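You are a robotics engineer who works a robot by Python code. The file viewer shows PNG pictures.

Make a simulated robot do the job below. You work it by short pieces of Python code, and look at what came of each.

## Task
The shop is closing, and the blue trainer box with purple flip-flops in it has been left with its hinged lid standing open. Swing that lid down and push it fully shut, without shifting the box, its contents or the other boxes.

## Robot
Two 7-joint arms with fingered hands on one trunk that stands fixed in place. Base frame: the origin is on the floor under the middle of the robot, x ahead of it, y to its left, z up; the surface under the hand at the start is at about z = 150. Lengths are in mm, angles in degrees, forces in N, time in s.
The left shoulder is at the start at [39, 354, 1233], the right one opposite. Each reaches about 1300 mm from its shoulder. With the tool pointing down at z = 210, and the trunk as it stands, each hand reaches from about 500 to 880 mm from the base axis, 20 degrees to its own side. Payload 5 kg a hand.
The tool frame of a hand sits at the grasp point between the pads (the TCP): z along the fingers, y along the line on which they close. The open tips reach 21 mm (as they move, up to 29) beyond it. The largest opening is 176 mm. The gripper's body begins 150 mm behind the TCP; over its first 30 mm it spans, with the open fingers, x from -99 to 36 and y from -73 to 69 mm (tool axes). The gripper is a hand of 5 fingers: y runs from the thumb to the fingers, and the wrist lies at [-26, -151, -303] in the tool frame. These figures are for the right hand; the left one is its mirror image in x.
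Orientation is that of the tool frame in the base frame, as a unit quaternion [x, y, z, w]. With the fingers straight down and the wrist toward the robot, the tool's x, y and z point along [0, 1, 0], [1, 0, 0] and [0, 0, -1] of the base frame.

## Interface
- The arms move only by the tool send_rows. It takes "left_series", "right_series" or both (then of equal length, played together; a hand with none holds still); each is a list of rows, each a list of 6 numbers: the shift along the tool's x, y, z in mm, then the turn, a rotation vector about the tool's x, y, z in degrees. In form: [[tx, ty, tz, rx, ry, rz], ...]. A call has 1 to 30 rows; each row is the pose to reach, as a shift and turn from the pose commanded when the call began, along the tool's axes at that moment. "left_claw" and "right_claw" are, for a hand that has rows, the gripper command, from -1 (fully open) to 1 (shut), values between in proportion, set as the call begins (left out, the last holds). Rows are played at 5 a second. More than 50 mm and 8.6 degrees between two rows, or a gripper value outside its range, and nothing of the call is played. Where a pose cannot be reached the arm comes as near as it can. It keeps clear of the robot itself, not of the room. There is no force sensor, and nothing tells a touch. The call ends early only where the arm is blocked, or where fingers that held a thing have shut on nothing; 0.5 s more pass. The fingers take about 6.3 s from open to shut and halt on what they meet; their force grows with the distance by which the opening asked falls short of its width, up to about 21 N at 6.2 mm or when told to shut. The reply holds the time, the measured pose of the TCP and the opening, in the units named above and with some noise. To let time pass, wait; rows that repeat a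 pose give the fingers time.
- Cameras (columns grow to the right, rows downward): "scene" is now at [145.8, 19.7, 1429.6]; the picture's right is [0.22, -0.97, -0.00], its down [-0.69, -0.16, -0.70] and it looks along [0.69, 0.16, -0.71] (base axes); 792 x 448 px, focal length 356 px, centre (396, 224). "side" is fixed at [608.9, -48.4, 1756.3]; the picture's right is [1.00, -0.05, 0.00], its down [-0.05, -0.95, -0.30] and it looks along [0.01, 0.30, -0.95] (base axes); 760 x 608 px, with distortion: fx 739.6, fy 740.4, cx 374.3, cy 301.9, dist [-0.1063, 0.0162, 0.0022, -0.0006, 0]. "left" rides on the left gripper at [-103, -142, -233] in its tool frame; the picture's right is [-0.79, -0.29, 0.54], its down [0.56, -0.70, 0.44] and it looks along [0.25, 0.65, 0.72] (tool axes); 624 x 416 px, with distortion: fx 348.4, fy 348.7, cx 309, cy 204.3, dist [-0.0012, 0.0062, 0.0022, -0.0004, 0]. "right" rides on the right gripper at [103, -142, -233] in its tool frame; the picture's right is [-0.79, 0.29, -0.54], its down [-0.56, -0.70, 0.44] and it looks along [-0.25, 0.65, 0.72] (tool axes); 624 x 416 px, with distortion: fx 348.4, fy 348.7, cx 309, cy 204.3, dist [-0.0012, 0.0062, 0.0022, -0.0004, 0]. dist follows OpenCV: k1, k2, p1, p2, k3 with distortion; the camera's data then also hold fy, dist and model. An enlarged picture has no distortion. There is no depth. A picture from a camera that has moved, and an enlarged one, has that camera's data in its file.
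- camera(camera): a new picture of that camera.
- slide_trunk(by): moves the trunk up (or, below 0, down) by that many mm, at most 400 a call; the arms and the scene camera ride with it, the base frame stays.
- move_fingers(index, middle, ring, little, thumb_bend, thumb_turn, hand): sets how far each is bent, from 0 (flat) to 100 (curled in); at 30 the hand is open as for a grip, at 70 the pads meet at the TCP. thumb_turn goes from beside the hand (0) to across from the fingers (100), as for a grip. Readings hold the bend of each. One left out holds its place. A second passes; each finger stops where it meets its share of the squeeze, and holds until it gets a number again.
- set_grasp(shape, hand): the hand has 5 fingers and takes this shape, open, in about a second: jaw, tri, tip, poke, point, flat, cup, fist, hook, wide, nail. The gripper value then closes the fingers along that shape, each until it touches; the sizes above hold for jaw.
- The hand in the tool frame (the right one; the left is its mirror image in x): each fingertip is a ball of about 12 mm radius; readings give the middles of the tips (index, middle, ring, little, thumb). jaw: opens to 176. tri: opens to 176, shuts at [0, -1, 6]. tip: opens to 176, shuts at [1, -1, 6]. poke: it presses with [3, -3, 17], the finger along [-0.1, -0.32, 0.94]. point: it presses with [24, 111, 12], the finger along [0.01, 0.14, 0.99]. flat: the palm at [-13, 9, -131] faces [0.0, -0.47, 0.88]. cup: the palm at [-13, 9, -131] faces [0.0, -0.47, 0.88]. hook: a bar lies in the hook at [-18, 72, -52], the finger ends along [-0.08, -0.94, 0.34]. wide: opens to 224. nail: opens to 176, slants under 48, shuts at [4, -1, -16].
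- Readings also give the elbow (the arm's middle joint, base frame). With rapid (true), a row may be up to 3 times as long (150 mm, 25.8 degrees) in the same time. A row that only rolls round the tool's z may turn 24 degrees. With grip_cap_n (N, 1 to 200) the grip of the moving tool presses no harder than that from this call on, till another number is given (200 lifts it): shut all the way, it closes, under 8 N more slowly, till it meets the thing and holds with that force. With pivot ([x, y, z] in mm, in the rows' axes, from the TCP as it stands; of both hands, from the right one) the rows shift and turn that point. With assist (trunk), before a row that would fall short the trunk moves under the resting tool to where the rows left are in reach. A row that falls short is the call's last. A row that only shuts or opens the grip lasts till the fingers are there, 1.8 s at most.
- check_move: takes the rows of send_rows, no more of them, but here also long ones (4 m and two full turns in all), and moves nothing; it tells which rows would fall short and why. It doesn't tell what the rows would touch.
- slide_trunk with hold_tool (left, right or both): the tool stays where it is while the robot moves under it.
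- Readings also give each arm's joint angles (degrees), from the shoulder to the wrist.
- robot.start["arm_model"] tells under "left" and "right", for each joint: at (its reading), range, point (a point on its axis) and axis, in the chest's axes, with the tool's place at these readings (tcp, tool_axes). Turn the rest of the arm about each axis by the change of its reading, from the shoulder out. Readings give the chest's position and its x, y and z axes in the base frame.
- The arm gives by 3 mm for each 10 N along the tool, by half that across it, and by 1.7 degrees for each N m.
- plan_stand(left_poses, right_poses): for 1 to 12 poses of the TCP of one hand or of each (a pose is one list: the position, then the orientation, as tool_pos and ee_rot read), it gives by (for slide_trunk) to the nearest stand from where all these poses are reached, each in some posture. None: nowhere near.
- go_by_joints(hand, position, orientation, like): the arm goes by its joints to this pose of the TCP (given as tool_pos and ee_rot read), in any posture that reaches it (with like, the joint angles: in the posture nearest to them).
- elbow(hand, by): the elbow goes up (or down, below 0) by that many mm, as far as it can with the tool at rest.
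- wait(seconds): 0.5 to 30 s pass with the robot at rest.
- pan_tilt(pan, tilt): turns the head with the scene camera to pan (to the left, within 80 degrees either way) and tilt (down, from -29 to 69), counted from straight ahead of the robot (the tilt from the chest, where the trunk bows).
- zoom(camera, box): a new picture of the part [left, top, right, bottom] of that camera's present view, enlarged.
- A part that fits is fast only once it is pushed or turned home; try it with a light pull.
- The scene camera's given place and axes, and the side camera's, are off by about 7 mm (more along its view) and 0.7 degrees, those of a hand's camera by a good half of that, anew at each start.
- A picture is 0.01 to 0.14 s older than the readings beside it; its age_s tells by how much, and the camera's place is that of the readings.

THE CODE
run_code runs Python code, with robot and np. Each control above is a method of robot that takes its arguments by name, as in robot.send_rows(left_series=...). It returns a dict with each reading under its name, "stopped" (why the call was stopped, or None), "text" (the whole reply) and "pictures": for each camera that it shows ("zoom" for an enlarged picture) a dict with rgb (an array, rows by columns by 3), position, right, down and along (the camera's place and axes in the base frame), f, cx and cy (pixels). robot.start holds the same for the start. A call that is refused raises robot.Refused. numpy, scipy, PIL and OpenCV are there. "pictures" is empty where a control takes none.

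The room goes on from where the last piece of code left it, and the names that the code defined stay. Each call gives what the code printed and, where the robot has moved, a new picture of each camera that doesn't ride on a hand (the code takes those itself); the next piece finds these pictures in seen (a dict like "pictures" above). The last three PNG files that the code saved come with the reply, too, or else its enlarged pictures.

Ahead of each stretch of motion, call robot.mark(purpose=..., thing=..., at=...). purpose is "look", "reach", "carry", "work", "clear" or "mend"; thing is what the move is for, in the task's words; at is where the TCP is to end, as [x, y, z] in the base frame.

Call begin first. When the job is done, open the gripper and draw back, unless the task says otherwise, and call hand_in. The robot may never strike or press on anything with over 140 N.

Request:
begin()

```text
The code runs in /workdir/runs/start0.
time: 0.0
left_tool_pos: [583.7, 314.0, 1177.4]
left_ee_rot: [0.707, 0.707, 0.001, 0.0]
left_grip_width: 175.8
left_shape: jaw
left_bend: [30.0, 30.0, 30.0, 30.0, 30.0, 97.0]
left_fingertips: [[-11.8, 100.3, 6.2], [18.6, 100.2, 6.5], [47.9, 100.4, 0.0], [74.7, 97.7, -31.2], [-0.3, -100.6, 3.1]]
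left_joint angles: [87.4, 49.3, -42.0, 133.1, 75.9, -116.2, 68.5]
left_elbow: [384.6, 712.1, 1220.6]
right_tool_pos: [642.0, -166.3, 1086.4]
right_ee_rot: [0.707, 0.707, -0.001, 0.001]
right_grip_width: 175.4
right_shape: jaw
right_bend: [30.0, 30.0, 30.0, 30.0, 30.0, 97.0]
right_fingertips: [[10.5, 100.5, 6.6], [-19.1, 99.6, 7.7], [-47.4, 101.2, -0.3], [-75.2, 98.2, -31.5], [-0.1, -100.5, 4.1]]
right_joint angles: [82.0, 31.4, -53.6, 127.7, 57.3, -116.6, 74.6]
right_elbow: [474.5, -586.8, 1158.5]
trunk travel left (down, up): [-392.0, 409.0]
chest position: [37.4, 0.1, 1234.4]
chest axes: [[0.9961, -0.0001, -0.0885], [0.0001, 1.0, -0.0001], [0.0885, 0.0001, 0.9961]]
head pan, tilt: [13.0, 44.4]
at 0 s; pictures: scene, side
```

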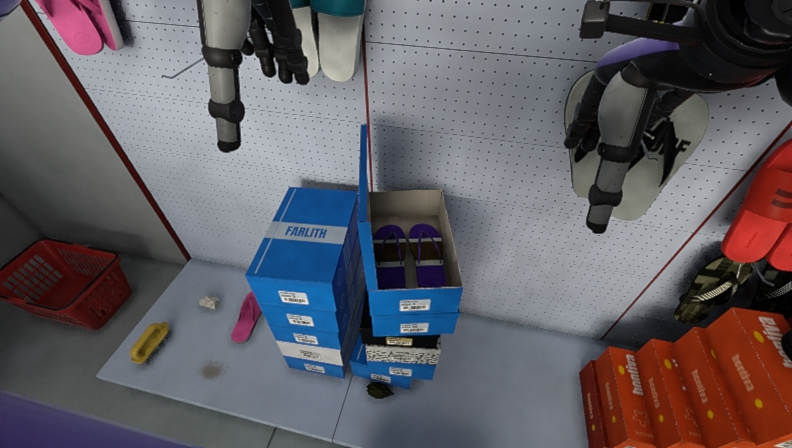

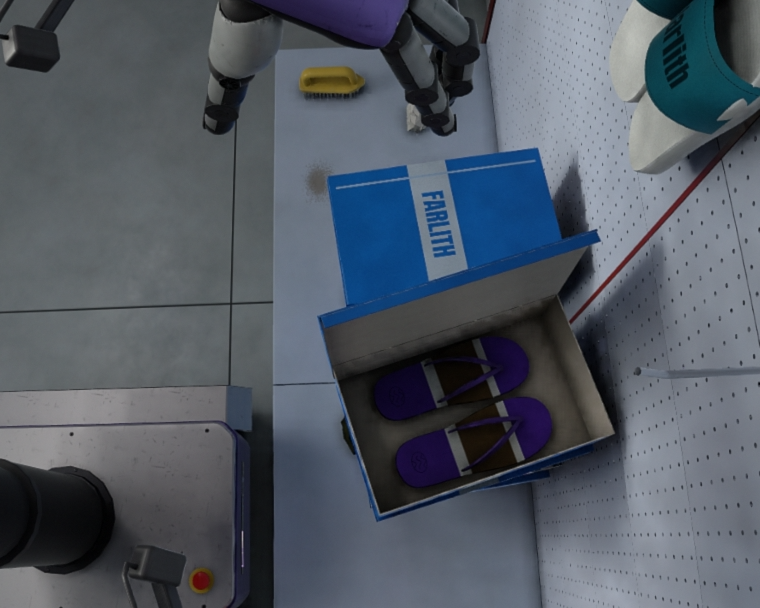

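```python
from PIL import Image
import json
print(robot.start.keys())
for k,v in robot.start['pictures'].items():
    print(k,{a:b for a,b in v.items() if a!='rgb'})
print(robot.start['arm_model'])
z1=robot.zoom(camera='scene',box=[300,110,520,350])
z2=robot.zoom(camera='side',box=[290,200,650,540])
for z in (z1,z2):
    print(z['text']); print({a:b for a,b in z['pictures']['zoom'].items() if a!='rgb'}, z['pictures']['zoom']['rgb'].shape)
```

```text
dict_keys(['stopped', 'text', 'time', 'left_tool_pos', 'left_ee_rot', 'left_grip_width', 'left_shape', 'left_bend', 'left_fingertips', 'left_joint angles', 'left_elbow', 'right_tool_pos', 'right_ee_rot', 'right_grip_width', 'right_shape', 'right_bend', 'right_fingertips', 'right_joint angles', 'right_elbow', 'trunk travel left (down, up)', 'chest position', 'chest axes', 'head pan, tilt', 'pictures', 'arm_model'])
scene {'position': array([ 145.8,   19.7, 1429.6]), 'right': array([ 0.2241, -0.9746, -0.0032]), 'down': array([-0.6926, -0.157 , -0.704 ]), 'along': array([ 0.6856,  0.16  , -0.7102]), 'f': 355.8, 'cx': 396.0, 'cy': 224.0, 'age_s': 0.111}
right {'position': array([ 499.2,  -61.9, 1319.7]), 'right': array([ 0.2858, -0.7907,  0.5415]), 'down': array([-0.7029, -0.557 , -0.4424]), 'along': array([ 0.6514, -0.2542, -0.7149]), 'f': 348.4, 'cx': 309.0, 'cy': 204.3, 'fy': 348.7, 'dist': array([-0.0012,  0.0062,  0.0022, -0.0004,  0.    ]), 'model': 'radial', 'age_s': 0.122}
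left {'position': array([ 440.3,  211.4, 1408.8]), 'right': array([-0.2872, -0.7899, -0.5418]), 'down': array([-0.7031,  0.558 , -0.4408]), 'along': array([ 0.6505,  0.2544, -0.7156]), 'f': 348.4, 'cx': 309.0, 'cy': 204.3, 'fy': 348.7, 'dist': array([-0.0012,  0.0062,  0.0022, -0.0004,  0.    ]), 'model': 'radial', 'age_s': 0.111}
side {'position': array([ 608.9,  -48.4, 1756.3]), 'right': array([ 0.9989, -0.0477,  0.    ]), 'down': array([-0.0455, -0.9527, -0.3006]), 'along': array([ 0.0143,  0.3002, -0.9538]), 'f': 739.6, 'cx': 374.3, 'cy': 301.9, 'fy': 740.4, 'dist': array([-0.1063,  0.0162,  0.0022, -0.0006,  0.    ]), 'model': 'radial', 'age_s': 0.132}
{'left': {'at': [87.41, 49.26, -42.03, 133.09, 75.92, -116.16, 68.54], 'range': [[-66.0, 170.0], [-23.0, 147.0], [-147.0, 147.0], [2.0, 144.0], [-164.0, 164.0], [-115.0, 115.0], [-172.0, 172.0]], 'point': [[2.3, 268.3, -0.6], [2.3, 354.1, -0.6], [100.0, 467.5, -3.6], [347.4, 716.2, 16.1], [369.5, 602.2, 114.1], [351.1, 340.0, 284.7], [388.6, 340.1, 244.4]], 'axis': [[0.0, -1.0, -0.0001], [0.0308, -0.0001, 0.9995], [-0.6524, -0.7576, 0.0201], [0.5419, -0.4848, -0.6865], [0.0587, 0.8367, -0.5445], [-0.6813, -0.365, -0.6345], [-0.6808, -0.0024, 0.7325]], 'slides': [False, False, False, False, False, False, False], 'tcp': [532.2, 314.6, -0.9], 'tool_axes': [[-0.001, 1.0, 0.0024], [0.9947, 0.0008, 0.1029], [0.1029, 0.0025, -0.9947]]}, 'right': {'at': [81.98, 31.38, -53.64, 127.72, 57.34, -116.6, 74.57], 'range': [[-66.0, 170.0], [-23.0, 147.0], [-147.0, 147.0], [2.0, 144.0], [-164.0, 164.0], [-115.0, 115.0], [-172.0, 172.0]], 'point': [[2.3, -268.5, -0.7], [2.3, -354.2, -0.7], [129.1, -432.2, -16.7], [443.1, -588.9, -34.3], [459.5, -461.4, 46.7], [418.6, -191.2, 200.0], [456.1, -191.2, 159.8]], 'axis': [[0.0, -1.0, -0.0001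], [-0.1252, 0.0001, -0.9921], [0.847, -0.5207, -0.1069], [-0.2055, -0.5062, 0.8376], [-0.1305, 0.8623, 0.4892], [0.7057, -0.2658, 0.6568], [0.6811, -0.0009, -0.7322]], 'slides': [False, False, False, False, False, False, False], 'tcp': [599.8, -165.2, -85.5], 'tool_axes': [[0.0004, 1.0, -0.0008], [0.9947, -0.0004, 0.1033], [0.1033, -0.0008, -0.9947]]}}
1.87 times; it has an f, cx and cy of its own
{'position': array([ 145.8,   19.7, 1429.6]), 'right': array([ 0.2241, -0.9746, -0.0032]), 'down': array([-0.6926, -0.157 , -0.704 ]), 'along': array([ 0.6856,  0.16  , -0.7102]), 'f': 664.1, 'cx': 369.9, 'cy': 212.8, 'age_s': 0.111} (448, 792, 3)
1.75 times; it has an f, cx and cy of its own
{'position': array([ 608.9,  -48.4, 1756.3]), 'right': array([ 0.9989, -0.0477,  0.    ]), 'down': array([-0.0455, -0.9527, -0.3006]), 'along': array([ 0.0143,  0.3002, -0.9538]), 'f': 1291.7, 'cx': 207.3, 'cy': 181.4, 'age_s': 0.132} (607, 760, 3)
at 0 s; pictures: 002_zoom.png, 003_zoom.png
```

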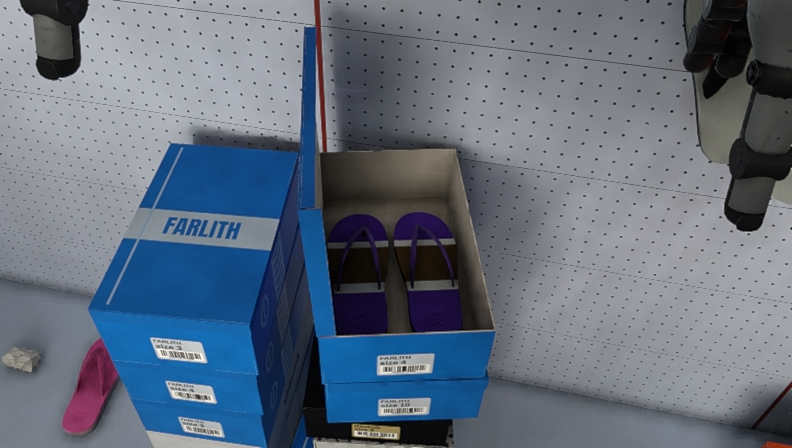

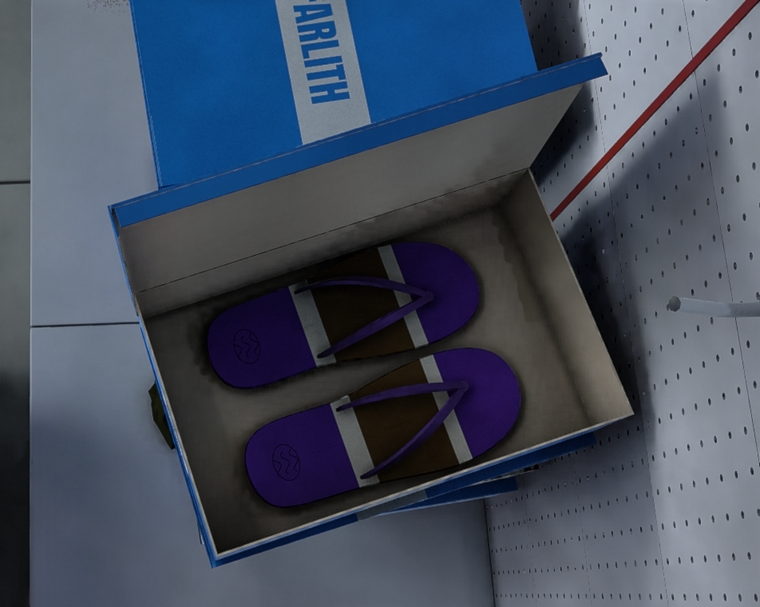

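```python
l=robot.camera(camera='left'); r=robot.camera(camera='right')
L0=l['pictures']['left']; R0=r['pictures']['right']
Image.fromarray(L0['rgb']).resize((1248,832),Image.LANCZOS).save('l0.png')
Image.fromarray(R0['rgb']).resize((1248,832),Image.LANCZOS).save('r0.png')
```

```text
at 0 s; pictures: l0.png, r0.png
```

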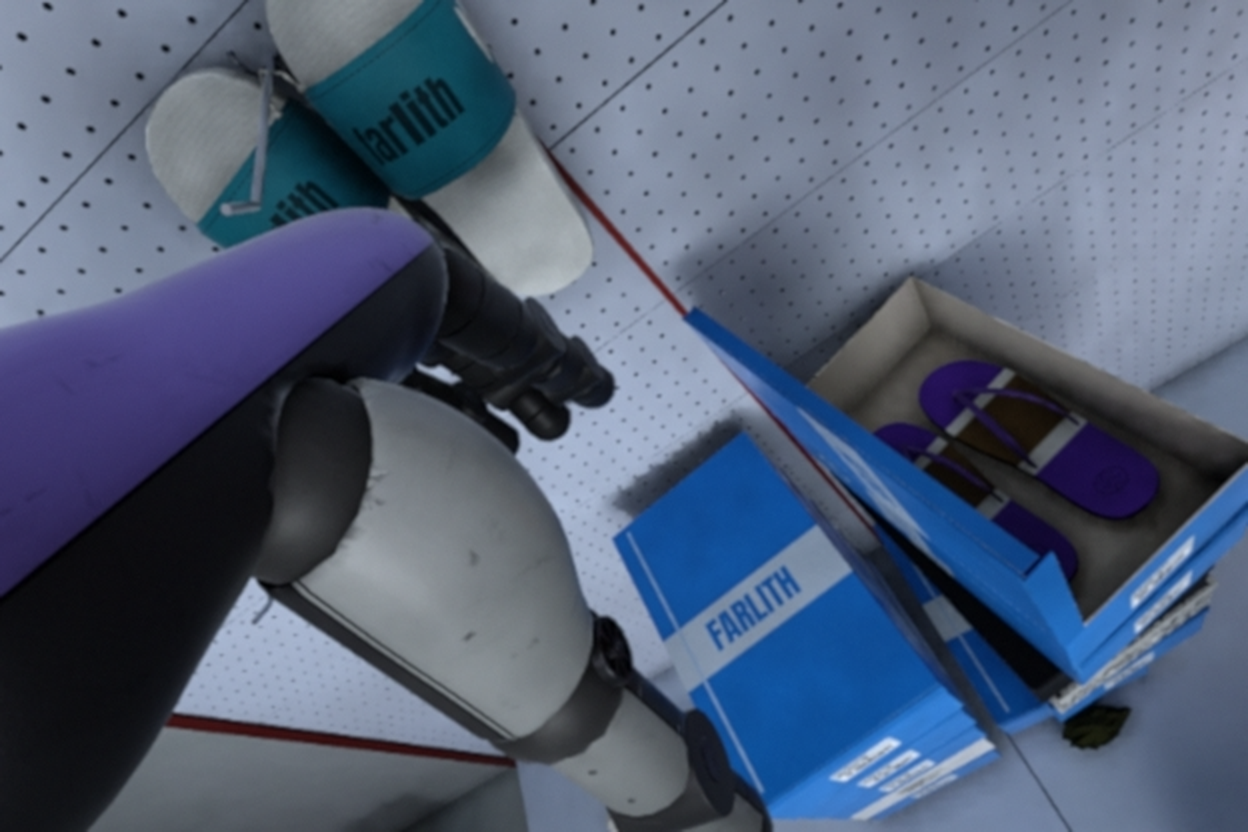

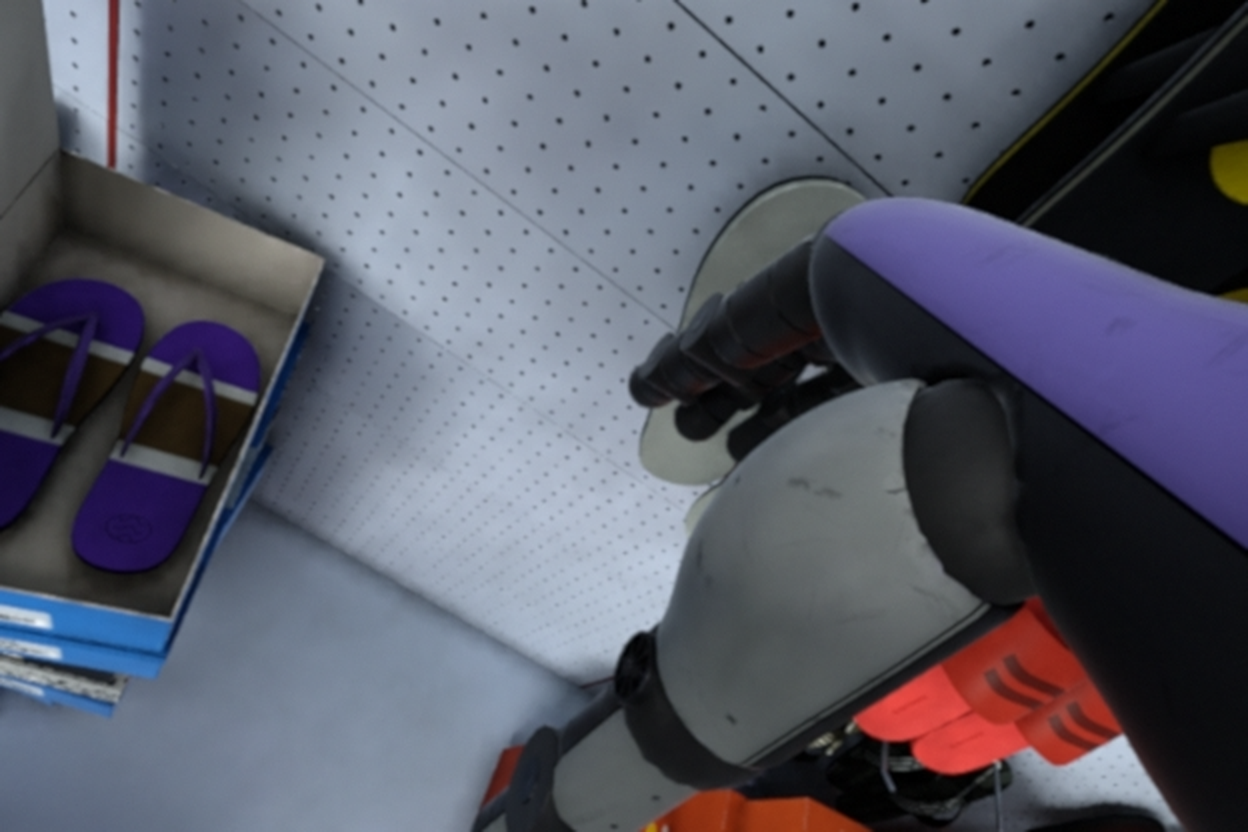

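```python
import cv2
def ray(c,u,v):
    f=c['f'];fy=c.get('fy',f)
    if 'dist' in c and c['dist'] is not None:
        K=np.array([[f,0,c['cx']],[0,fy,c['cy']],[0,0,1]])
        x,y=cv2.undistortPoints(np.array([[[u,v]]],float),K,np.array(c['dist'],float))[0,0]
    else:
        x=(u-c['cx'])/f;y=(v-c['cy'])/fy
    d=np.array(c['along'])+x*np.array(c['right'])+y*np.array(c['down'])
    return np.array(c['position'],float),d/np.linalg.norm(d)
def tri(*obs):
    A=np.zeros((3,3));b=np.zeros(3);rs=[ray(*o) for o in obs]
    for p,d in rs:
        M=np.eye(3)-np.outer(d,d);A+=M;b+=M@p
    X=np.linalg.solve(A,b)
    return X,[round(float(np.linalg.norm(np.cross(X-p,d))),1) for p,d in rs]
def proj(c,X):
    X=np.atleast_2d(X)-np.array(c['position'])
    P=np.c_[X@c['right'],X@c['down'],X@c['along']]
    K=np.array([[c['f'],0,c['cx']],[0,c.get('fy',c['f']),c['cy']],[0,0,1]])
    return cv2.projectPoints(P,np.zeros(3),np.zeros(3),K,np.array(c.get('dist',np.zeros(5)),float))[0][:,0]
def onz(c,u,v,z):
    p,d=ray(c,u,v);return p+d*(z-p[2])/d[2]
np.set_printoptions(precision=1,suppress=True)
S0=robot.start['pictures']['scene'];D0=robot.start['pictures']['side']
Z1=z1['pictures']['zoom'];Z2=z2['pictures']['zoom']
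pts={}
pts['rim near right']=tri((Z1,494.5,331),(Z2,217,558),(R0,170/2,620/2))
pts['rim far right']=tri((Z1,456,149),(Z2,633,413),(R0,323/2,260/2),(L0,913/2,277/2))
pts['rim far left']=tri((Z1,320,153),(Z2,529,168),(R0,60/2,150/2))
pts['rim near left']=tri((Z1,325,337),(Z2,142,318))
pts['lid top near outer']=tri((Z1,299,209),(Z2,108,207),(L0,1023/2,577/2))
pts['lid top near lip']=tri((Z1,321,208),(Z2,116,229),(L0,1053/2,551/2))
pts['lid top far outer']=tri((Z1,304,28),(Z2,601,53),(L0,683/2,318/2))
pts['lid top far lip']=tri((Z1,315,27),(Z2,608,74),(L0,696/2,307/2))
pts['nb far left']=tri((S0,289,187),(D0,538,148),(L0,614/2,540/2))
pts['nb near left']=tri((S0,246,274),(D0,328,177))
pts['nb near right']=tri((Z1,250,323),(L0,941/2,683/2))
pts['nb far right']=tri((Z1,298,152),(L0,744/2,432/2))
for k,v in pts.items(): print(k,v)
z3=robot.zoom(camera='scene',box=[340,200,480,340])
z4=robot.zoom(camera='left',box=[420,220,624,380])
z5=robot.zoom(camera='side',box=[520,200,760,460])
```

```text
rim near right (array([616.7, -23.6, 777. ]), [3.8, 4.0, 1.0])
rim far right (array([937.4,  68. , 770.9]), [5.7, 5.2, 1.5, 7.5])
rim far left (array([879.8, 263.1, 777. ]), [5.9, 4.2, 2.6])
rim near left (array([567.5, 163.2, 772.2]), [9.8, 9.8])
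lid top near outer (array([558. , 183.1, 989.6]), [2.3, 3.7, 2.8])
lid top near lip (array([562.2, 164.6, 992.2]), [1.6, 0.9, 2.3])
lid top far outer (array([877.6, 274.7, 983.7]), [6.2, 5.2, 6.3])
lid top far lip (array([879.2, 260. , 985. ]), [7.2, 5.8, 7.3])
nb far left (array([887.7, 519.5, 738.2]), [8.8, 8.4, 7.7])
nb near left (array([562.1, 476.4, 748.1]), [5.4, 5.4])
nb near right (array([579.5, 273.2, 753.6]), [0.0, 0.0])
nb far right (array([889.2, 310.1, 765.3]), [3.2, 3.2])
at 0 s; pictures: 006_zoom.png, 007_zoom.png, 008_zoom.png
```

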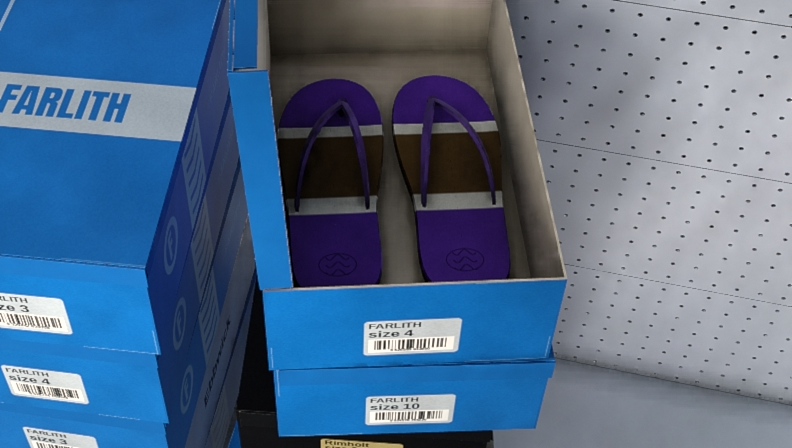

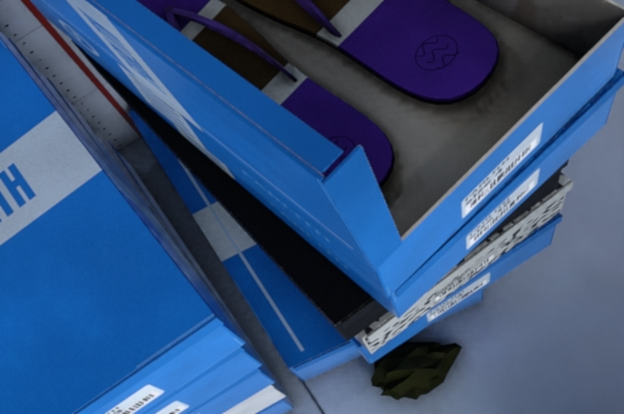

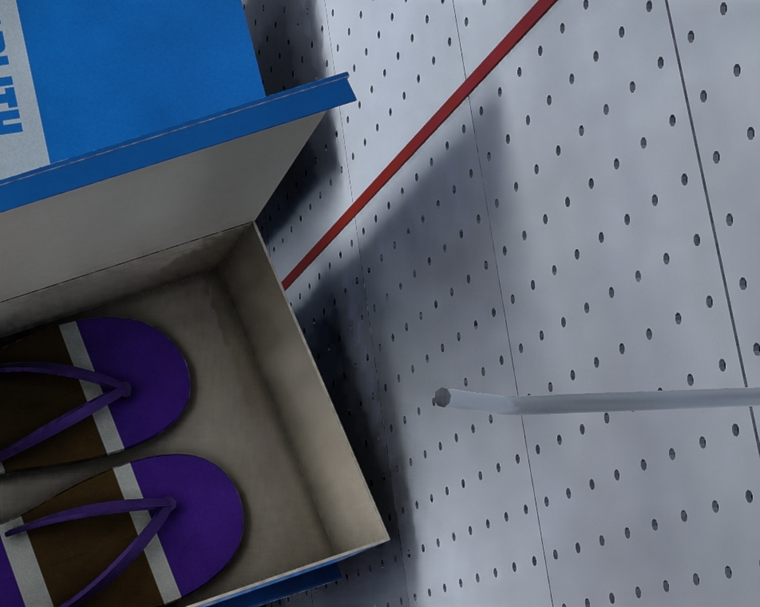

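```python
z6=robot.zoom(camera='scene',box=[330,300,480,410])
z7=robot.zoom(camera='right',box=[0,200,180,380])
z8=robot.zoom(camera='side',box=[340,400,630,540])
for z in (z6,z7,z8): print({a:b for a,b in z['pictures']['zoom'].items() if a in('f','cx','cy')})
```

```text
{'f': 1449.0, 'cx': 359.3, 'cy': -309.5}
{'f': 802.8, 'cx': 734.4, 'cy': 11.1}
{'f': 1896.3, 'cx': 88.7, 'cy': -134.0}
at 0 s; pictures: 009_zoom.png, 010_zoom.png, 011_zoom.png
```

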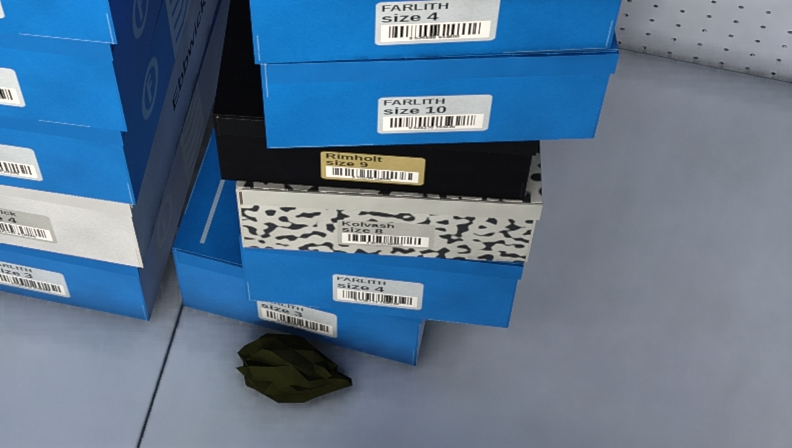

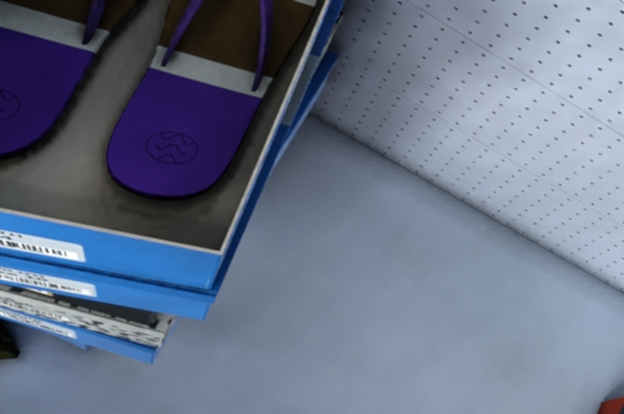

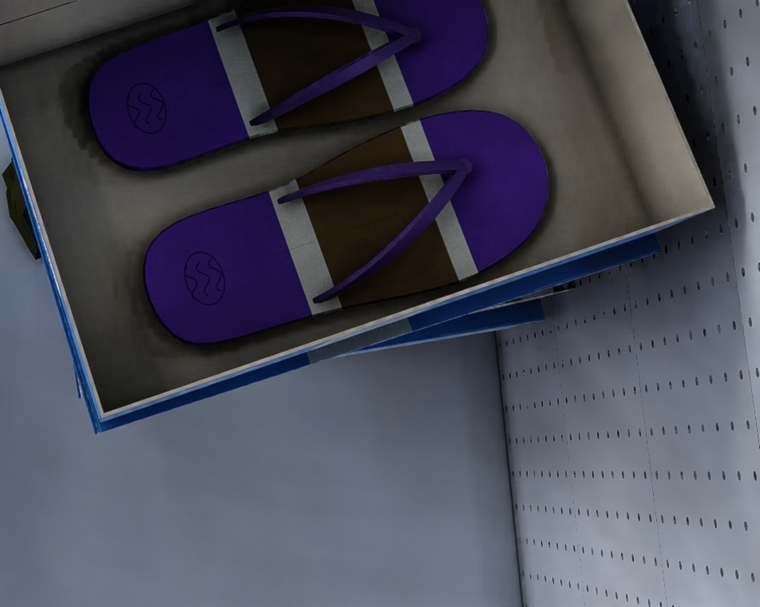

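```python
Z6=z6['pictures']['zoom'];Z7=z7['pictures']['zoom'];Z3=z3['pictures']['zoom'];Z4=z4['pictures']['zoom']
yaw=np.radians(16.0)
ea=np.array([np.cos(yaw),np.sin(yaw),0]); eb=np.array([np.sin(yaw),-np.cos(yaw),0]); ez=np.array([0,0,1.])
H0=np.array([560,174,0.])
def loc(X): X=np.array(X)-H0; return np.array([X@ea,X@eb,X[2]])
for k,v in pts.items(): print(k,loc(v[0]))
print('--')
for n,(u,v,z) in {'b1 bl':(182,305,150),'b1 br':(417,365,150),'b2 bl':(248,299,254),'b2 br':(508,327,254),'b3 bl':(241,247,358),'b3 br':(528,263,358),'b4 bl':(220,179,462),'b4 br':(524,198,462),'b5 bl':(266,147,566),'b5 br':(594,138,566),'b6 bl':(255,64,670),'b6 br':(611,49,670)}.items():
    X=onz(Z6,u,v,z);print(n,X,loc(X))
for n,o in {'b6 br':((Z6,611,49),(Z7,211,290)),'b5 br':((Z6,594,138),(Z7,204,319)),'b2 br':((Z6,508,327),(Z7,152,363),(Z4,552,243)),'b1 br':((Z6,417,365),(Z7,85,349),(Z4,481,302)),
 'lid top near outer':((Z3,228,71),(Z4,322,181),(Z2,108,207)),'flap top':((Z3,268,70),(Z4,359,145)),'hinge near':((Z3,260,289),(Z4,377,270)),'flap bottom':((Z3,292,287),(Z4,402,238)),'b6 bl':((Z3,269,368),(Z4,396,293))}.items():
    X,e=tri(*o);print(n,X,loc(X),e)
print('hook left tip',tri((S0,163,77),(L0,254/2,622/2)))
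print('teal bottom',tri((S0,340,81),(D0,640,168),(L0,565/2,285/2)))
```

```text
rim near right [ -0.  205.6 777. ]
rim far right [333.6 206.  770.9]
rim far left [332.    2.5 777. ]
rim near left [  4.2  12.5 772.2]
lid top near outer [  0.6  -9.3 989.6]
lid top near lip [ -0.5   9.6 992.2]
lid top far outer [333.   -9.3 983.7]
lid top far lip [330.6   5.3 985. ]
nb far left [ 410.2 -241.8  738.2]
nb near left [  85.4 -290.1  748.1]
nb near right [ 46.1 -90.  753.6]
nb far right [354.  -40.1 765.3]
--
b1 bl [608.3 289.6 150. ] [ 78.3 -97.8 150. ]
b1 br [604.5  79.  150. ] [ 16.6 103.6 150. ]
b2 bl [587.2 217.2 254. ] [ 38. -34. 254.]
b2 br [611.9   9.3 254. ] [  4.6 172.6 254. ]
b3 bl [584.5 215.7 358. ] [ 35.  -33.3 358. ]
b3 br [620.6   2.9 358. ] [ 11.1 181.2 358. ]
b4 bl [585.6 224.8 462. ] [ 38.6 -41.8 462. ]
b4 br [619.4  13.9 462. ] [ 13.  170.3 462. ]
b5 bl [565.6 180.3 566. ] [  7.1  -4.5 566. ]
b5 br [618.5 -23.4 566. ] [  1.8 205.9 566. ]
b6 bl [564.1 181.3 670. ] [  6.   -5.9 670. ]
b6 br [620.6 -21.6 670. ] [  4.4 204.8 670. ]
b6 br [616.3 -23.7 675.8] [ -0.4 205.6 675.8] [2.5, 2.5]
b5 br [616.7 -26.1 567.8] [ -0.6 208.  567.8] [2.9, 2.9]
b2 br [611.5   5.2 249.2] [  3.  176.4 249.2] [4.6, 5.2, 2.0]
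b1 br [609.9  77.7 125.3] [ 21.5 106.4 125.3] [4.0, 4.9, 4.1]
lid top near outer [557.7 183.8 988.7] [  0.5 -10.1 988.7] [2.7, 3.2, 4.1]
flap top [561.4 165.  992.4] [ -1.2   9.  992.4] [2.1, 2.1]
hinge near [556.1 179.6 788. ] [ -2.2  -6.5 788. ] [0.8, 0.8]
flap bottom [564.8 158.9 785.3] [  0.4  15.8 785.3] [0.2, 0.2]
b6 bl [556.3 176.3 689.6] [ -2.9  -3.2 689.6] [2.0, 2.0]
hook left tip (array([ 721.4,  617.5, 1137.1]), [3.8, 3.8])
teal bottom (array([ 907.1,  324.2, 1067.5]), [12.5, 18.9, 13.6])
at 0 s; pictures: none, as the robot has not moved
```

```python
from scipy.spatial.transform import Rotation as Rot, Slerp
st=robot.start
Pc=np.array(st['left_tool_pos'],float); Rc=Rot.from_quat(st['left_ee_rot'])
Rdown=Rot.from_matrix(np.array([[0,1,0],[1,0,0],[0,0,-1.]]).T)
HZ=778.; HB=-2.; A=165.; RAD=168.
tipc=np.array([-4.2,0.8,5.7])   # middle of the index tip in the left tool frame (poke)
def pose(th,off=14.,r=RAD):
    t=np.radians(th)
    u=np.cos(t)*eb+np.sin(t)*ez; n=-np.sin(t)*eb+np.cos(t)*ez
    c=H0+A*ea+HB*eb+HZ*ez+r*u+off*n
    roll=30*np.clip((th-8)/92,0,1)
    R=Rot.from_rotvec(-ea*np.radians(roll))*Rdown
    return c-R.apply(tipc),R
def rows(poses,P,R):
    return [list(map(float,np.r_[R.inv().apply(p-P),np.degrees((R.inv()*q).as_rotvec())])) for p,q in poses]
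ps=[pose(t) for t in (103,90,75,60,45,30,15,8,0,-3)]
for p,q in ps: print(p,q.apply([0,0,100]))
print(robot.check_move(left_series=rows(ps,Pc,Rc))['text'])
```

```text
[702.5 277.2 941.4] [ 13.8 -48.1 -86.6]
[712.8 241.1 949.2] [ 12.4 -43.2 -89.3]
[725.  198.5 947.6] [ 10.3 -35.8 -92.8]
[736.7 157.9 934.7] [  8.  -28.  -95.7]
[747.  122.  911.4] [  5.8 -20.1 -97.8]
[755.2  93.1 879.2] [  3.4 -12.  -99.2]
[760.9  73.3 840.5] [  1.1  -3.8 -99.9]
[762.6  67.6 820.9] [   0.    0. -100.]
[763.6  64.1 797.7] [   0.    0. -100.]
[763.7  63.6 788.9] [   0.    0. -100.]
every row is in reach
left fingertips at the last pose, as now bent (base frame): [[862.0, 55.0, 783.0], [862.0, 85.0, 782.0], [863.0, 114.0, 789.0], [860.0, 141.0, 821.0], [661.0, 65.0, 785.0]]
at 0 s; pictures: scene, side
```

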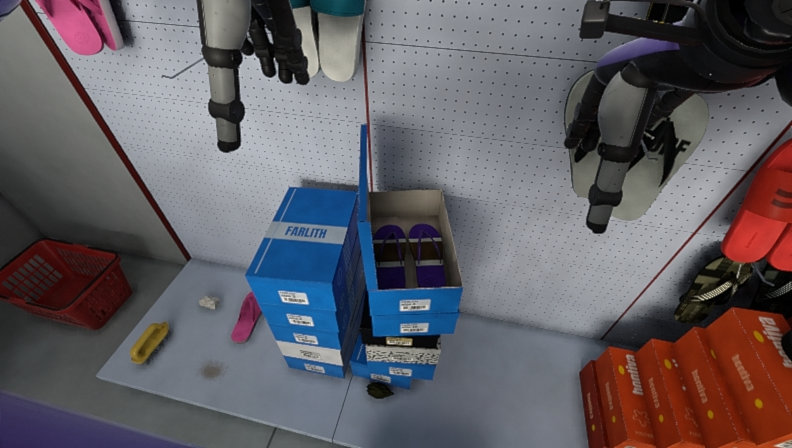

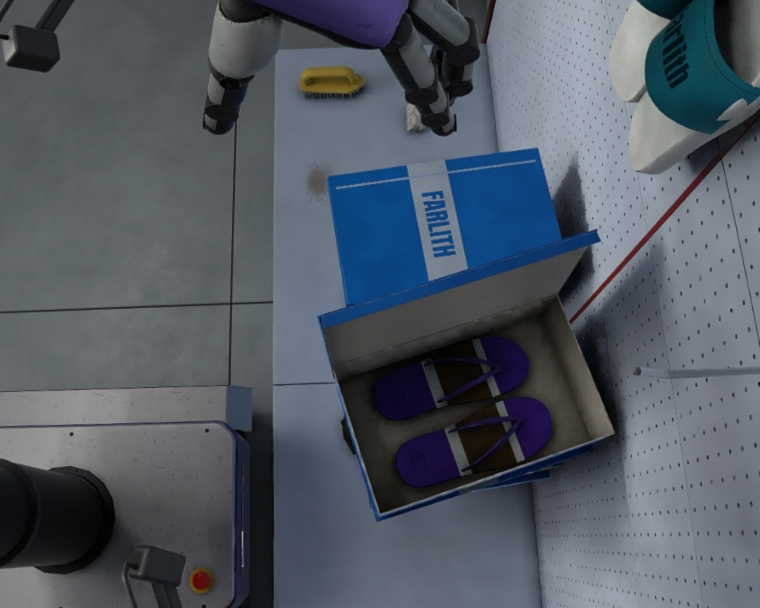

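```python
p1,q1=pose(103)
robot.mark(purpose='reach',thing='hinged lid of the blue trainer box',at=[float(x) for x in p1])
s=robot.set_grasp(shape='poke',hand='left')
print(s['left_fingertips'],s['left_bend'],s['left_tool_pos'],s['left_ee_rot'])
def line(P,R,p,q,n,bulge=np.zeros(3)):
    sl=Slerp([0,1],Rot.concatenate([R,q]));out=[]
    for i in range(1,n+1):
        t=i/n; t=t*t*(3-2*t)
        out.append((P+(p-P)*t+bulge*4*t*(1-t),sl(t)))
    return out
def go(poses,**k):
    global Pc,Rc
    o=robot.send_rows(left_series=rows(poses,Pc,Rc),**k)
    Pc,Rc=poses[-1]
    print(o['stopped'],'cmd',Pc,'meas',o['left_tool_pos'],o['left_ee_rot'],np.round(Rc.as_quat(),3).tolist(),o['left_bend'],o['left_fingertips'])
    return o
o=go(line(Pc,Rc,p1,q1,11,np.array([0,15.,0])))
print(o['text'])
l=robot.camera(camera='left');L1=l['pictures']['left']
Image.fromarray(L1['rgb']).resize((1248,832),Image.LANCZOS).save('l1.png')
```

```text
[[-1.9, 14.5, 8.9], [15.4, -6.7, -79.7], [44.2, -11.4, -92.2], [66.2, -14.7, -97.7], [-74.5, 62.6, -52.7]] [64.0, 92.0, 93.0, 92.0, 0.0, 8.0] [584.2, 315.7, 1177.6] [0.705, 0.709, 0.0, -0.003]
None cmd [702.5 277.2 941.4] meas [700.7, 278.5, 942.8] [0.682, 0.684, -0.127, 0.226] [0.683, 0.683, -0.125, 0.226] [82.0, 93.0, 95.0, 96.0, 100.0, 83.0] [[-13.9, -42.9, -24.6], [15.5, -7.0, -83.0], [44.3, -13.4, -95.7], [64.6, -14.8, -108.2], [-30.8, 27.0, -69.6]]
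time: 5.0
left_tool_pos: [700.7, 278.5, 942.8]
left_ee_rot: [0.682, 0.684, -0.127, 0.226]
left_grip_width: 0.0
left_shape: poke
left_bend: [82.0, 93.0, 95.0, 96.0, 100.0, 83.0]
left_fingertips: [[-13.9, -42.9, -24.6], [15.5, -7.0, -83.0], [44.3, -13.4, -95.7], [64.6, -14.8, -108.2], [-30.8, 27.0, -69.6]]
left_joint angles: [51.9, 67.1, -49.3, 130.8, 49.4, -55.1, 74.0]
left_elbow: [215.8, 802.7, 1104.1]
right_tool_pos: [641.9, -166.7, 1086.2]
right_ee_rot: [0.707, 0.707, -0.001, 0.001]
right_grip_width: 175.4
right_shape: jaw
right_bend: [30.0, 30.0, 30.0, 30.0, 30.0, 97.0]
right_fingertips: [[10.5, 100.5, 6.6], [-19.1, 99.6, 7.7], [-47.4, 101.2, -0.3], [-75.2, 98.2, -31.5], [-0.1, -100.5, 4.1]]
right_joint angles: [81.8, 31.4, -53.7, 127.7, 57.3, -116.5, 74.5]
right_elbow: [474.4, -587.2, 1158.7]
left joints allow a turn about the tool's z of: [30.0, -110.0]
trunk travel left (down, up): [-392.0, 409.0]
chest position: [36.5, -0.6, 1234.6]
chest axes: [[0.9961, -0.0001, -0.0878], [0.0001, 1.0, 0.0], [0.0878, 0.0, 0.9961]]
head pan, tilt: [13.0, 44.4]
at 5 s; pictures: scene, side, l1.png
```

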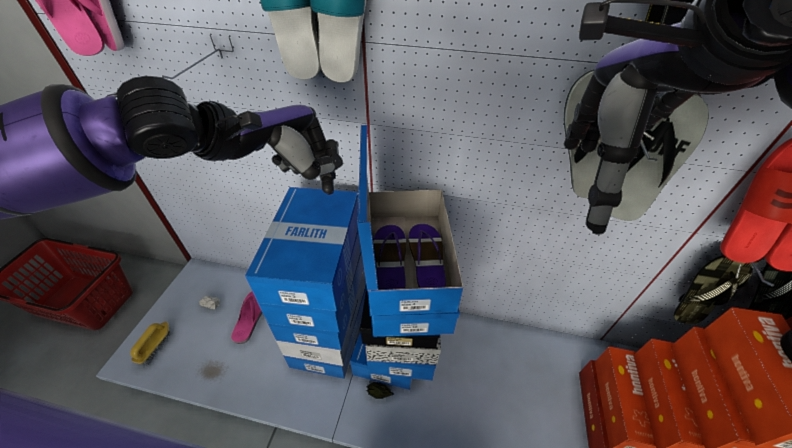

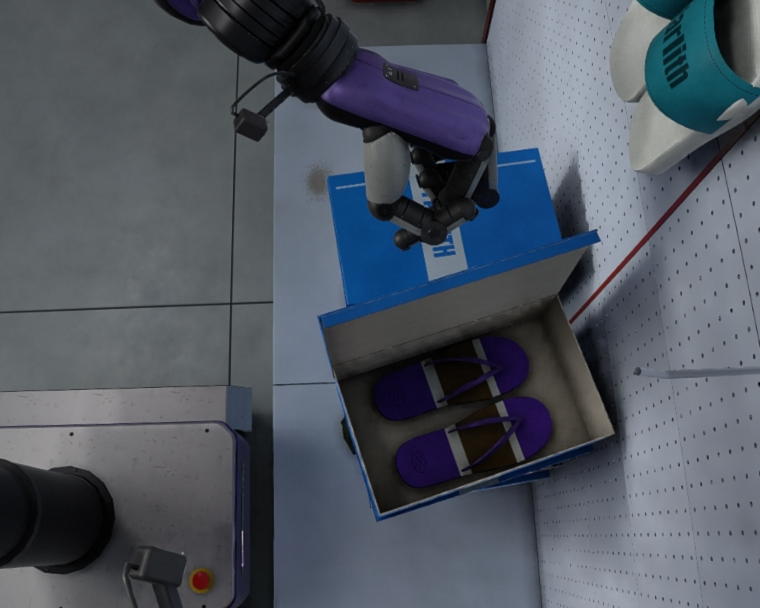

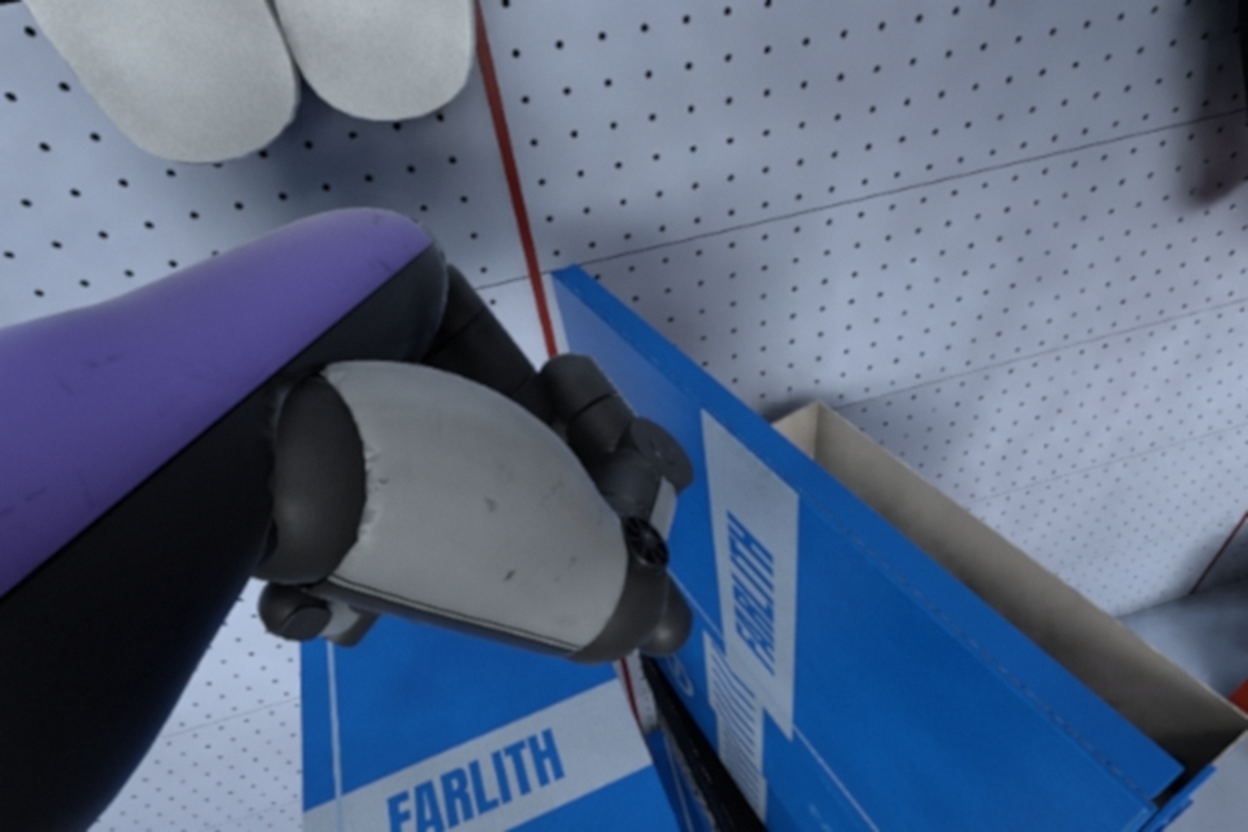

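```python
za=robot.zoom(camera='side',box=[340,110,520,270])
zb=robot.zoom(camera='scene',box=[255,100,365,205])
print(za.keys()); print(za['text'])
c=robot.check_move(left_series=[[0,0,0,0,0,0]]);print(c['text'])
print([Pc+Rc.apply(t) for t in o['left_fingertips']])
```

```text
dict_keys(['stopped', 'text', '3.74 times; it has an f, cx and cy of its own', 'pictures'])
3.74 times; it has an f, cx and cy of its own
every row is in reach
left fingertips at the last pose, as now bent (base frame): [[654.0, 277.0, 964.0], [683.0, 332.0, 1005.0], [676.0, 363.0, 1002.0], [673.0, 387.0, 1002.0], [717.0, 286.0, 1021.0]]
[array([656.1, 275.4, 963.4]), array([ 684.6,  330.5, 1004.8]), array([ 677.6,  361.6, 1001.1]), array([ 675.2,  385.3, 1002. ]), array([ 718.5,  284.7, 1020.2])]
at 5 s; pictures: scene, side, 018_zoom.png, 019_zoom.png
```

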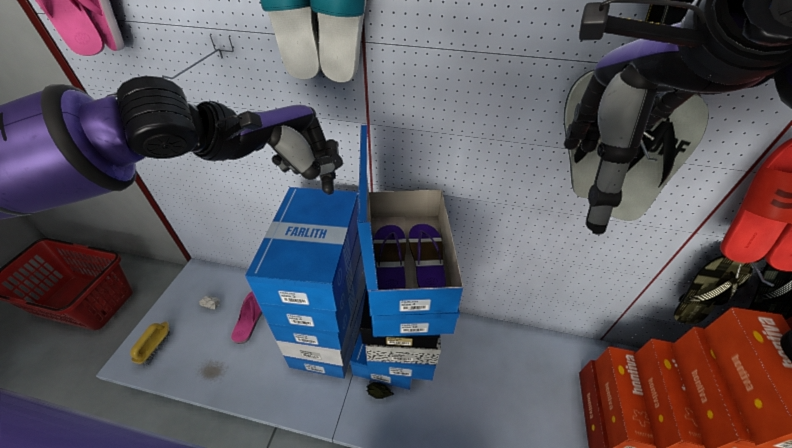

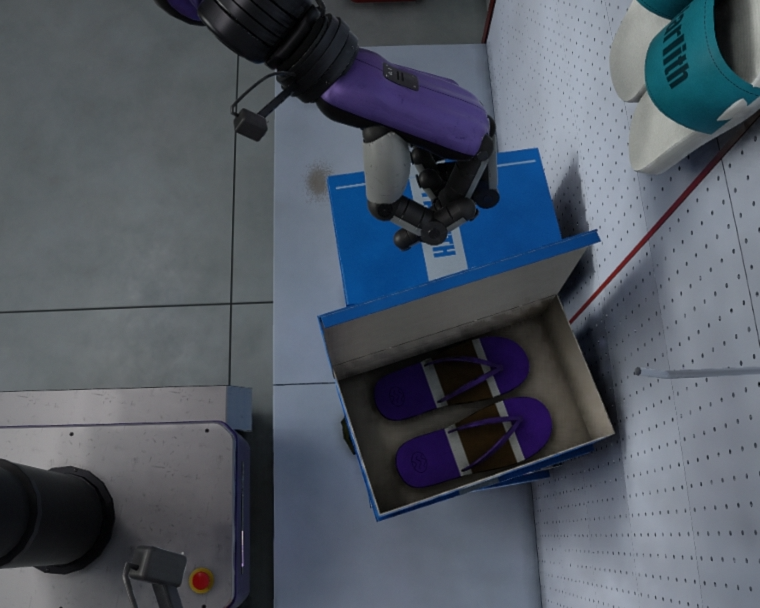

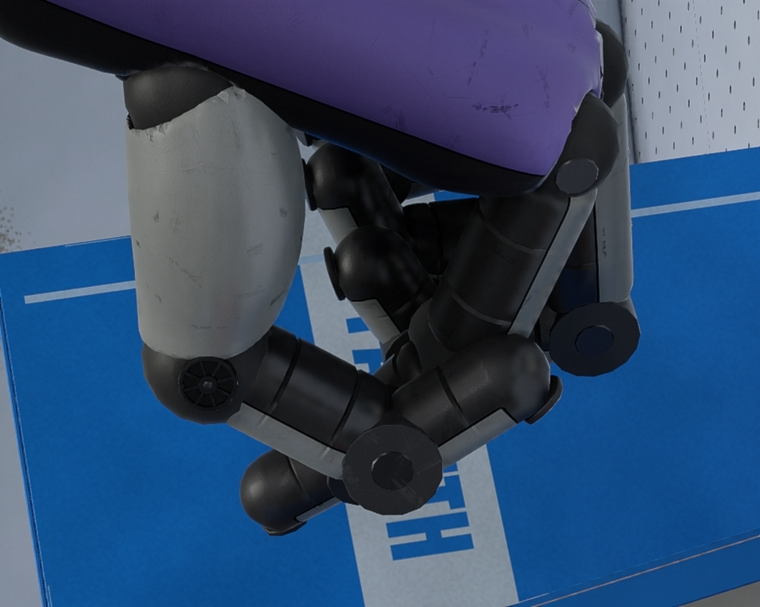

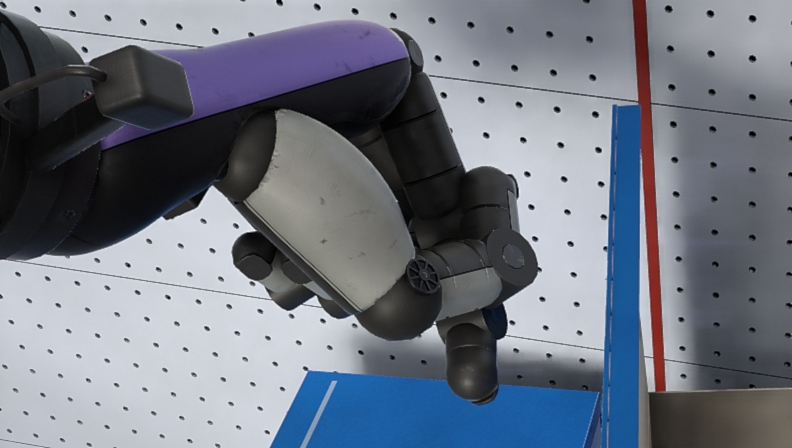

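```python
p2=Pc-35*eb+25*ez
robot.mark(purpose='mend',thing='left thumb caught on the index finger, before pushing the lid',at=[float(x) for x in p2])
o=go(line(Pc,Rc,p2,Rc,3))
m=robot.move_fingers(index=62,middle=62,thumb_bend=10,thumb_turn=10,hand='left')
print(m['text'])
```

```text
None cmd [692.8 310.9 966.4] meas [689.7, 312.6, 967.6] [0.683, 0.683, -0.126, 0.227] [0.683, 0.683, -0.125, 0.226] [82.0, 93.0, 95.0, 96.0, 100.0, 83.0] [[-13.9, -42.9, -24.6], [15.5, -7.0, -83.0], [44.3, -13.4, -95.7], [64.6, -14.8, -108.2], [-30.8, 27.0, -69.6]]
time: 7.5
left_tool_pos: [689.8, 312.3, 967.2]
left_ee_rot: [0.683, 0.684, -0.126, 0.225]
left_grip_width: 35.7
left_shape: fingers
left_bend: [76.0, 86.0, 95.0, 96.0, 61.0, 75.0]
left_fingertips: [[-9.5, -13.1, -11.6], [16.4, -2.1, -61.6], [44.3, -13.4, -95.7], [64.6, -14.8, -108.2], [-57.6, -10.5, -24.1]]
left_joint angles: [52.3, 72.5, -47.3, 131.6, 55.4, -52.7, 71.2]
left_elbow: [185.0, 822.9, 1132.8]
right_tool_pos: [642.1, -166.7, 1086.0]
right_ee_rot: [0.707, 0.707, -0.001, 0.001]
right_grip_width: 175.4
right_shape: jaw
right_bend: [30.0, 30.0, 30.0, 30.0, 30.0, 97.0]
right_fingertips: [[10.5, 100.5, 6.6], [-19.1, 99.6, 7.7], [-47.4, 101.2, -0.3], [-75.2, 98.2, -31.5], [-0.1, -100.5, 4.1]]
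right_joint angles: [81.8, 31.4, -53.7, 127.7, 57.2, -116.5, 74.5]
right_elbow: [474.4, -587.2, 1158.7]
trunk travel left (down, up): [-392.0, 409.0]
chest position: [36.7, -0.6, 1234.6]
chest axes: [[0.9961, -0.0001, -0.088], [0.0001, 1.0, 0.0], [0.088, 0.0, 0.9961]]
head pan, tilt: [13.0, 44.4]
at 7 s; pictures: scene, side
```

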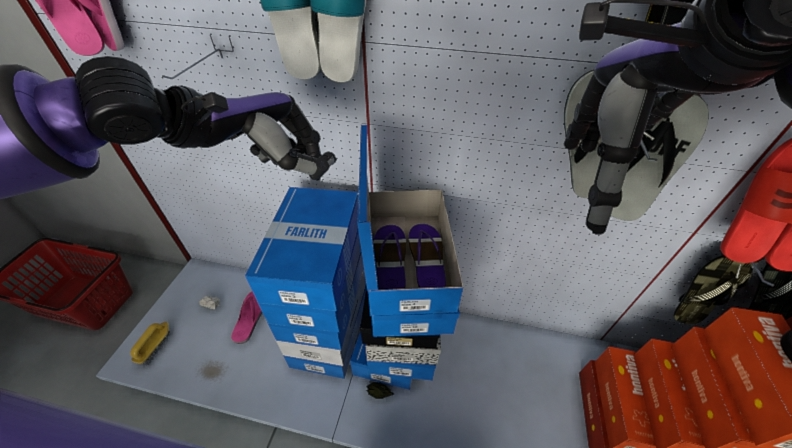

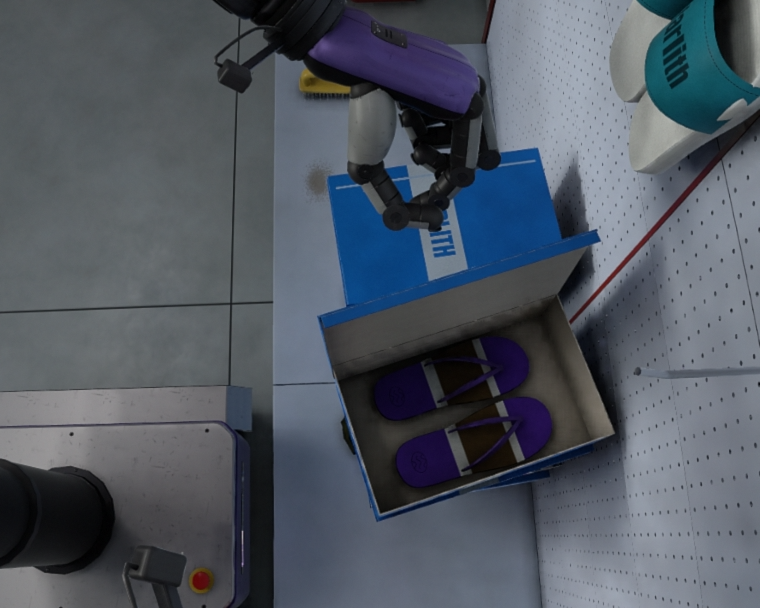

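```python
m=robot.wait(seconds=2.0)
print(m['time'],m['left_bend'],m['left_fingertips'],m['left_tool_pos'])
```

```text
9.4 [62.0, 78.0, 95.0, 96.0, 15.0, 71.0] [[-12.0, 29.4, 6.8], [16.9, 7.2, -36.0], [44.3, -13.4, -95.7], [64.6, -14.8, -108.2], [-86.9, -119.9, -22.8]] [689.8, 312.4, 967.2]
at 9 s; pictures: scene, side
```

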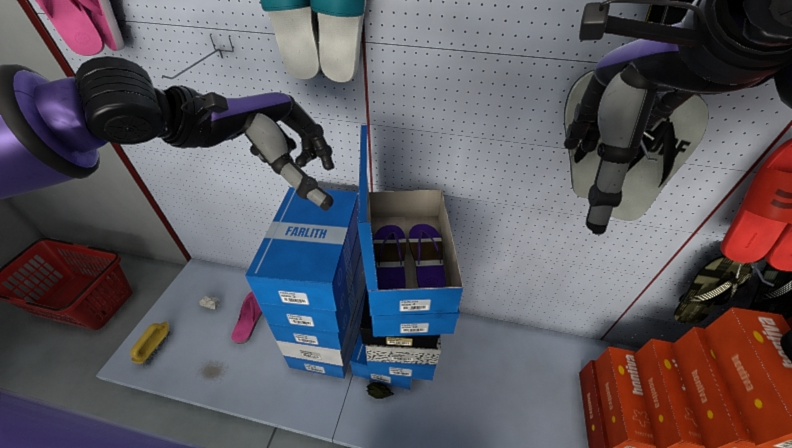

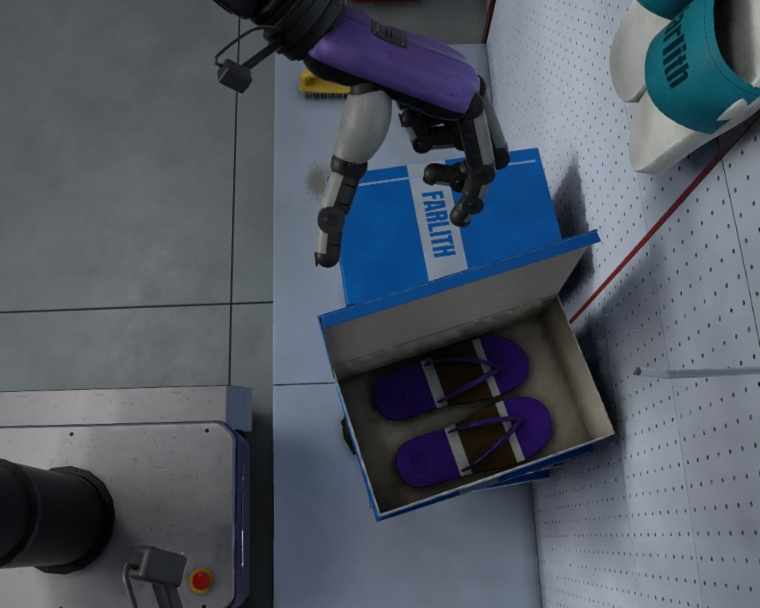

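```python
import time
c=robot.check_move(left_series=[[0,0,0,0,0,0]]);print(c['text'])
time.sleep(1.5)
c=robot.check_move(left_series=[[0,0,0,0,0,0]]);print(c['text'])
print([np.array(m['left_tool_pos'])+Rc.apply(t) for t in m['left_fingertips']])
```

```text
every row is in reach
left fingertips at the last pose, as now bent (base frame): [[721.0, 300.0, 970.0], [694.0, 345.0, 991.0], [667.0, 396.0, 1027.0], [664.0, 420.0, 1027.0], [566.0, 243.0, 1012.0]]
every row is in reach
left fingertips at the last pose, as now bent (base frame): [[721.0, 300.0, 970.0], [694.0, 345.0, 991.0], [667.0, 396.0, 1027.0], [664.0, 420.0, 1027.0], [566.0, 243.0, 1012.0]]
[array([719.4, 299.7, 971.1]), array([692.6, 344.8, 991.2]), array([ 664.9,  396.7, 1026.9]), array([ 662.5,  420.5, 1027.8]), array([ 564.9,  243. , 1012.2])]
at 9 s; pictures: scene, side
```

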